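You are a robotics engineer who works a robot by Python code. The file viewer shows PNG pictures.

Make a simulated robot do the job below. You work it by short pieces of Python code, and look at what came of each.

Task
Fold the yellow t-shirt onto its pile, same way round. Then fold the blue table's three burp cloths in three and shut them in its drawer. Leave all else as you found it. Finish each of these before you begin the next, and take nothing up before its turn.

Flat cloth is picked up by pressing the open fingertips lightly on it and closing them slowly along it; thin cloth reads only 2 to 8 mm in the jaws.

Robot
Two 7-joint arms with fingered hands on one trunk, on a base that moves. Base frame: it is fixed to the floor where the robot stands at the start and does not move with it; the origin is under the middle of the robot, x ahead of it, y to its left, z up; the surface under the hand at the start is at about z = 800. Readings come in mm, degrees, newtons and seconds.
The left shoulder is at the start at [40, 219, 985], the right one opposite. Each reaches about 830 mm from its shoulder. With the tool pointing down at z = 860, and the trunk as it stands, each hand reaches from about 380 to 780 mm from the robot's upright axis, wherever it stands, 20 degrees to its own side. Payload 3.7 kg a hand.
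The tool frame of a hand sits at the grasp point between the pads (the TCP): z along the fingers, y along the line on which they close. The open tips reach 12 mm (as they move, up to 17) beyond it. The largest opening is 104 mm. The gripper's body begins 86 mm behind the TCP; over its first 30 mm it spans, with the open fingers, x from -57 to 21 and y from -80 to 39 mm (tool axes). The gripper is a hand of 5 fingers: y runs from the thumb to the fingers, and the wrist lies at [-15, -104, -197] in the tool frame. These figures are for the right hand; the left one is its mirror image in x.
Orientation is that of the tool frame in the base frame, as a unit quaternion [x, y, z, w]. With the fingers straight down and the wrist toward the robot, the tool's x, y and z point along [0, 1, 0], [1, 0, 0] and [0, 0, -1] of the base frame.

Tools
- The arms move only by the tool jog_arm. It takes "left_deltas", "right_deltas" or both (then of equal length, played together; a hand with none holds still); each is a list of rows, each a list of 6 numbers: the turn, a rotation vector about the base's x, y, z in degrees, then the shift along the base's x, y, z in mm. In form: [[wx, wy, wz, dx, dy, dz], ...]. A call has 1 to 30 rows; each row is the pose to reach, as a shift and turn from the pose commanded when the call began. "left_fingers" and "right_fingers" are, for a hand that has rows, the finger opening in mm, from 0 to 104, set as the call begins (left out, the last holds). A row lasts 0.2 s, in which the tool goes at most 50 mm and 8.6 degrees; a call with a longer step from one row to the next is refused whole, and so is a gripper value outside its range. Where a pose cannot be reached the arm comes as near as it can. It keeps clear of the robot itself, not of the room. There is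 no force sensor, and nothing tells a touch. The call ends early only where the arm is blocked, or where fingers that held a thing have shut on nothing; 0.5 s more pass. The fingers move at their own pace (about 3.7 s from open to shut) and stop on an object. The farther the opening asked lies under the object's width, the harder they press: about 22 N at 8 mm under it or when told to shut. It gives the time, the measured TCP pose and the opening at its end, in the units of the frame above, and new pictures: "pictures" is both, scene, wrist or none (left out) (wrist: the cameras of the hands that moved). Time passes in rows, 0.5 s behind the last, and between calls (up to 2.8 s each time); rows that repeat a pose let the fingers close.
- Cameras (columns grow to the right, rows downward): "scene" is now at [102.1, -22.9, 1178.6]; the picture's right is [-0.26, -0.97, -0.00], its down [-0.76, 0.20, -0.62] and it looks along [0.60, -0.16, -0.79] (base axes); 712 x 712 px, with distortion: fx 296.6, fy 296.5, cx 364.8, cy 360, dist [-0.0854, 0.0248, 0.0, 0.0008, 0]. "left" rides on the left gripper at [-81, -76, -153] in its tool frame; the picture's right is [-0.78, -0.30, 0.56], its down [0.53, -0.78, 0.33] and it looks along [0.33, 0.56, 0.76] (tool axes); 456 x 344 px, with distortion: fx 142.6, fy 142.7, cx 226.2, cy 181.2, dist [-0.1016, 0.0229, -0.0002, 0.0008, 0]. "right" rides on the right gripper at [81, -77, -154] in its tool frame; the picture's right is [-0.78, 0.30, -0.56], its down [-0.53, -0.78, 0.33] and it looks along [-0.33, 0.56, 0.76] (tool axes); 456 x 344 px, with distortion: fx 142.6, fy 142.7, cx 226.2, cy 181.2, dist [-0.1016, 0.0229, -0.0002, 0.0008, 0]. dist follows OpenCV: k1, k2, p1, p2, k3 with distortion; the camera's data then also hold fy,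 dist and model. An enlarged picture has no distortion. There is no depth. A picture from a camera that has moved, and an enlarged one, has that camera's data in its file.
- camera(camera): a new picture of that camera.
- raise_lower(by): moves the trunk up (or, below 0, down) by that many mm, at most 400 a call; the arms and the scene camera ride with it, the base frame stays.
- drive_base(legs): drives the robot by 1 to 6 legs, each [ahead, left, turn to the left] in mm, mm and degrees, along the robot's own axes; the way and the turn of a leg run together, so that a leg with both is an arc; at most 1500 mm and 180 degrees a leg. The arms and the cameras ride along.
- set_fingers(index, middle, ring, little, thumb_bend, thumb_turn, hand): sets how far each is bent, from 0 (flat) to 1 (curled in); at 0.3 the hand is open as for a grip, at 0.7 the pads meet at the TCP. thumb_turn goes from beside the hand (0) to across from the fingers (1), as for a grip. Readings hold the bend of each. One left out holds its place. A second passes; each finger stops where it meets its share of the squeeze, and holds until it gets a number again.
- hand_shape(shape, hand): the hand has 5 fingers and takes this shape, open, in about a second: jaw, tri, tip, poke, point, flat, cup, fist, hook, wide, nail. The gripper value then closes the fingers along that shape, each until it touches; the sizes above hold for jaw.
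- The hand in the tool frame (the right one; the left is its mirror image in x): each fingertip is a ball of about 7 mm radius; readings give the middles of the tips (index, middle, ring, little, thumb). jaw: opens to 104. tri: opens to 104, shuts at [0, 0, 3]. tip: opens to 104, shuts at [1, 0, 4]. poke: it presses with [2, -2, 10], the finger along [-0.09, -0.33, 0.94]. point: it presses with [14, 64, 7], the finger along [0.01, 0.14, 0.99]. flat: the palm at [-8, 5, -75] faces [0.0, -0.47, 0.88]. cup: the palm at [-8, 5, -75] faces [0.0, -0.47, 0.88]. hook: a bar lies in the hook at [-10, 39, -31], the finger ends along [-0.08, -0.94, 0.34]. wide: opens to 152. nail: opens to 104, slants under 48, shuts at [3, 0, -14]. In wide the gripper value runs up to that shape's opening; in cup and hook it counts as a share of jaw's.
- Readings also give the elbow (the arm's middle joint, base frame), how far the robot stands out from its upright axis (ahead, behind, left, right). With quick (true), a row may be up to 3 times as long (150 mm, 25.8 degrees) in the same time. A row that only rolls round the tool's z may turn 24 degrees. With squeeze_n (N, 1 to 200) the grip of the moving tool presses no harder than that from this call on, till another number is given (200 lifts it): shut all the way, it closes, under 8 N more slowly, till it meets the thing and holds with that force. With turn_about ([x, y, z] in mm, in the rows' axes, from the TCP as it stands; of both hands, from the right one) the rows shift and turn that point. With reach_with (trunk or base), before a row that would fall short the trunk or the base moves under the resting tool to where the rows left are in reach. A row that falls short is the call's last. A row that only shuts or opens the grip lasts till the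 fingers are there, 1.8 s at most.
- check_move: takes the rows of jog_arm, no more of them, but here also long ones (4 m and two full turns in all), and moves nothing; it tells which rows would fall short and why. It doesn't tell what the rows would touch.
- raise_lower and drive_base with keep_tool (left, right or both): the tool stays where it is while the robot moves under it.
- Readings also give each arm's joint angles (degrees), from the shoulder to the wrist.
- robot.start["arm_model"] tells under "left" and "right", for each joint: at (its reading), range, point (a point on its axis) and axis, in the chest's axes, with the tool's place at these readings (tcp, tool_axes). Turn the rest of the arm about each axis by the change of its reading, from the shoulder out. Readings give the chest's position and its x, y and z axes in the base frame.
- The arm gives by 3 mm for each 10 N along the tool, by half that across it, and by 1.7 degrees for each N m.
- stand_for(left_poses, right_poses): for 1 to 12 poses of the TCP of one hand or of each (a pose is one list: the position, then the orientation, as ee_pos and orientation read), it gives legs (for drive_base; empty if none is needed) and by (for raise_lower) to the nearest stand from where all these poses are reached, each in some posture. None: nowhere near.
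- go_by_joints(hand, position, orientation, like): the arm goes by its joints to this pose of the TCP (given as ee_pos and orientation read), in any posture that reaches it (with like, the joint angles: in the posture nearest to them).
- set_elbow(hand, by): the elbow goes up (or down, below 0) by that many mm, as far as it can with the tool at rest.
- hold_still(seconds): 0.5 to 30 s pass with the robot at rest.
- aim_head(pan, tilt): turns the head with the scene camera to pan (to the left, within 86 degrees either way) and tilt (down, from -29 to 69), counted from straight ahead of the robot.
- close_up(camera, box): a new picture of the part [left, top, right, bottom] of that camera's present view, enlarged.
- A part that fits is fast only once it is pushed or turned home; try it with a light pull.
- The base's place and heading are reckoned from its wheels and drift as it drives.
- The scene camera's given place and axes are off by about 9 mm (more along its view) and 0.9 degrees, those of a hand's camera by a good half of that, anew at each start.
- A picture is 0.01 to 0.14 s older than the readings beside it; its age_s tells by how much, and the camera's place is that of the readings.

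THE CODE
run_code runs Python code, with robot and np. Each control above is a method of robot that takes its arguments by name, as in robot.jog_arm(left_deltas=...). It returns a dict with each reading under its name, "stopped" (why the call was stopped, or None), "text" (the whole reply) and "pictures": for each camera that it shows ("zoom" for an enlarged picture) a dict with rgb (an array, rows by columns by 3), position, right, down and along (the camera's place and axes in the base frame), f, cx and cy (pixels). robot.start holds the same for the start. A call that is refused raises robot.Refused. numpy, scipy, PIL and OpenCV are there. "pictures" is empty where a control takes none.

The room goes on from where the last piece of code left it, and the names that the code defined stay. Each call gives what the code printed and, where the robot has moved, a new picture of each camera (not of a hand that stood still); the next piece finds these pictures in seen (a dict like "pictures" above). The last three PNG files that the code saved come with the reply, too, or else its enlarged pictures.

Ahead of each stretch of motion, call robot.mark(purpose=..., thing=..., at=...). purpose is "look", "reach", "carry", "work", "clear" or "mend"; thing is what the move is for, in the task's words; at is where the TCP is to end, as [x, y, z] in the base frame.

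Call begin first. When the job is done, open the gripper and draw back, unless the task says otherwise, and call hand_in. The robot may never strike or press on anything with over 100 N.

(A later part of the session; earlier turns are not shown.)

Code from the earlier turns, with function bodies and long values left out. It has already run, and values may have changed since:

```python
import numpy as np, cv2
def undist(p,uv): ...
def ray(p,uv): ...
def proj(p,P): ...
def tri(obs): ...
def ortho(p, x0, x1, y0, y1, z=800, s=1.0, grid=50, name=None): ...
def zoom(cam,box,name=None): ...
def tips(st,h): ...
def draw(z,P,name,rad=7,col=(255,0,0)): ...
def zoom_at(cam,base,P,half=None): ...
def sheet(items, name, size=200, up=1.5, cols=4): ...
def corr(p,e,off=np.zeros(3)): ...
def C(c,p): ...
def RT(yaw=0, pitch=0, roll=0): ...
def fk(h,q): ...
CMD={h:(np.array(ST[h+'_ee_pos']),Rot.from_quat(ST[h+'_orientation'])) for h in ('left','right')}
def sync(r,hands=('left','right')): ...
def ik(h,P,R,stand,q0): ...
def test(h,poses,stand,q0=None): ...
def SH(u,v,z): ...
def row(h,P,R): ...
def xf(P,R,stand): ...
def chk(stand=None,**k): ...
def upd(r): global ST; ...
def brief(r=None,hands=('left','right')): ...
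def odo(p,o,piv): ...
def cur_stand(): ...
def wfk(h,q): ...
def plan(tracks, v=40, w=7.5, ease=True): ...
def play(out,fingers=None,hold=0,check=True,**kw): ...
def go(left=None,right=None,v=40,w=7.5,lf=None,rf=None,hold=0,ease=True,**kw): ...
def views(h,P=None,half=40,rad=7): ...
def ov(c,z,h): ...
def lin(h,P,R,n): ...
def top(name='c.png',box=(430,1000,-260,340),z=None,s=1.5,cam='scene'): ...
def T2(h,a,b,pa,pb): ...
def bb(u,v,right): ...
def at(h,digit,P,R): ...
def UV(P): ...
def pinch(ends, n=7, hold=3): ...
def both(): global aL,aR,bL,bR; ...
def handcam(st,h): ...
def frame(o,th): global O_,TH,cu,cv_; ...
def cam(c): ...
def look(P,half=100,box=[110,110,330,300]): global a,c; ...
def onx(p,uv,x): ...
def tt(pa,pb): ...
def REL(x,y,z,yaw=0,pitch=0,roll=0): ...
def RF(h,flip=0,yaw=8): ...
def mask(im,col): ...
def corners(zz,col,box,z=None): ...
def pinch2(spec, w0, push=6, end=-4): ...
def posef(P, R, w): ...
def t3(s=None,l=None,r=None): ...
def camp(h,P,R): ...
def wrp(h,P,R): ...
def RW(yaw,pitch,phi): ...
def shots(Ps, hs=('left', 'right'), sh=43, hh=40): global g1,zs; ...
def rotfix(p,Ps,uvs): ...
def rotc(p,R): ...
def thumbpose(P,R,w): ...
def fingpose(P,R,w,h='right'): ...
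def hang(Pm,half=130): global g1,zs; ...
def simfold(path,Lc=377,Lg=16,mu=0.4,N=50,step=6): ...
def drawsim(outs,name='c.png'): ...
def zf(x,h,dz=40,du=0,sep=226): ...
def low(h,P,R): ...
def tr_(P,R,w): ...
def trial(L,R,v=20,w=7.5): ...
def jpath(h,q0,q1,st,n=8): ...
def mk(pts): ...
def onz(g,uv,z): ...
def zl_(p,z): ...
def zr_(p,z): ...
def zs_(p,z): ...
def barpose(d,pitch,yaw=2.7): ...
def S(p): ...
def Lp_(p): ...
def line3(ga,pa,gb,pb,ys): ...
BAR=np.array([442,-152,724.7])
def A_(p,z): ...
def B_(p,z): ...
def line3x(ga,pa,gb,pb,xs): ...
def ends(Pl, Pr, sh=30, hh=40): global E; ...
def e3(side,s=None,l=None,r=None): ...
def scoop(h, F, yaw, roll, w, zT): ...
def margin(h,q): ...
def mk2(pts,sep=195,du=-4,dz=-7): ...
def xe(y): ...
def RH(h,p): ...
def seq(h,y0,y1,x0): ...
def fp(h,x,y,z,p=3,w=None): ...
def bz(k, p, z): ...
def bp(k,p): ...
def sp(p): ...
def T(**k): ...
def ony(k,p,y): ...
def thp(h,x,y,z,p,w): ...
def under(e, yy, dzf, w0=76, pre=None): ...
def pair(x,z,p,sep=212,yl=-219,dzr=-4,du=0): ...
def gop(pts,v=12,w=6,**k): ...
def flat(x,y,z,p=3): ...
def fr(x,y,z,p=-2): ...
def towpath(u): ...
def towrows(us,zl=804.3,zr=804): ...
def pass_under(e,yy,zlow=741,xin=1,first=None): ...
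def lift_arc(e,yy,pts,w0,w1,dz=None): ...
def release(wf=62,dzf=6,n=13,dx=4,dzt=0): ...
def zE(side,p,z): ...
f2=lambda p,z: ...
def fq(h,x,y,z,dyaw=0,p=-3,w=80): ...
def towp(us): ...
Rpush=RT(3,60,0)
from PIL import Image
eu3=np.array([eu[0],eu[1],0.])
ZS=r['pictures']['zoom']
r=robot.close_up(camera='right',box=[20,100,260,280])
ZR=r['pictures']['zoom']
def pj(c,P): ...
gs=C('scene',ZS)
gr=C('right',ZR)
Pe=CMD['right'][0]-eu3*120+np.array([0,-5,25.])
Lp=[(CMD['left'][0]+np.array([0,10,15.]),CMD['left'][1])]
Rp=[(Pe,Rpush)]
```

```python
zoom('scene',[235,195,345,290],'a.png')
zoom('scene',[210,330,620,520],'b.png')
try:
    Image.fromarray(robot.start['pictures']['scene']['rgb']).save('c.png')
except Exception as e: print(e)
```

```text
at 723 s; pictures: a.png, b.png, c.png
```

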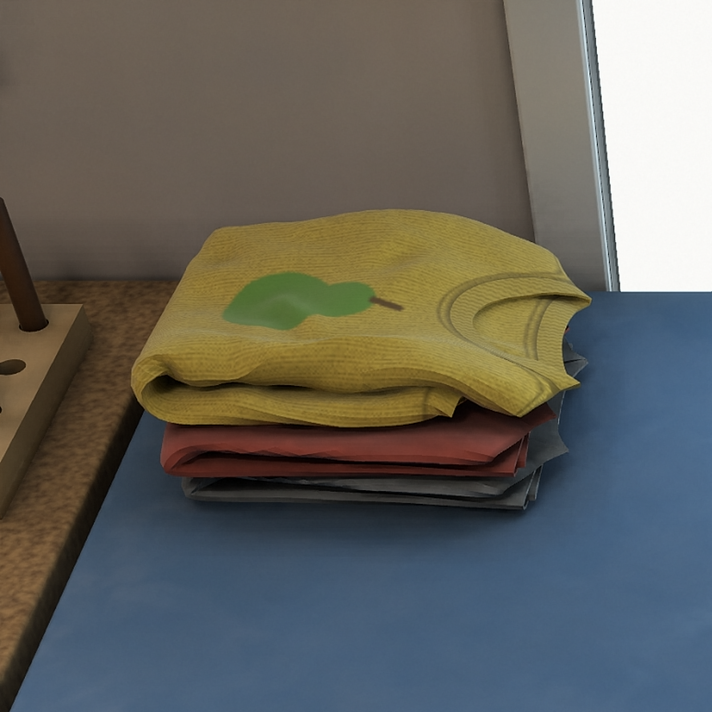

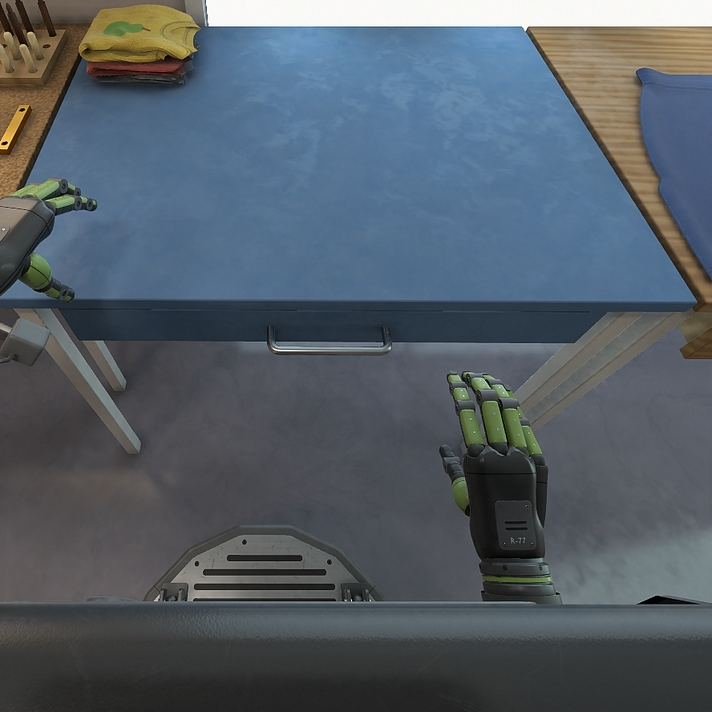

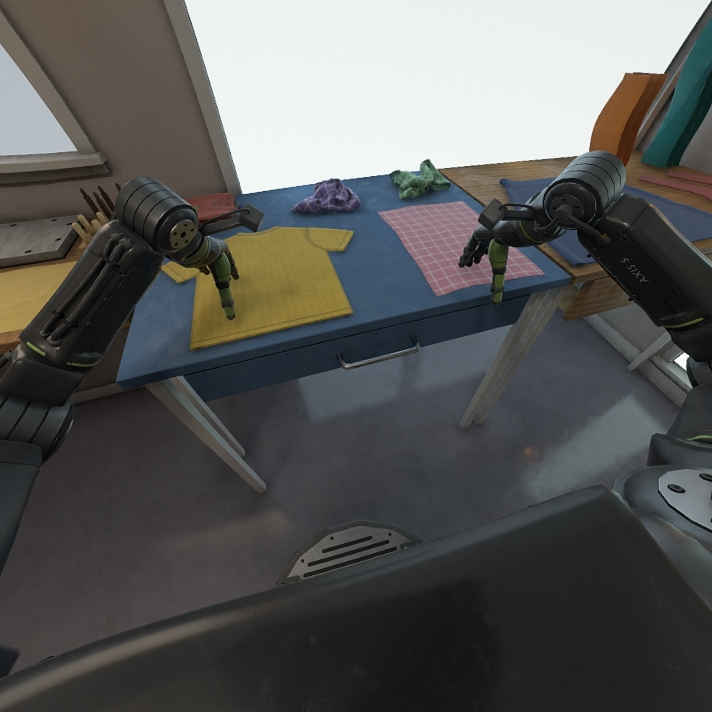

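Request:
hand_in()

```text
Handed in.
```

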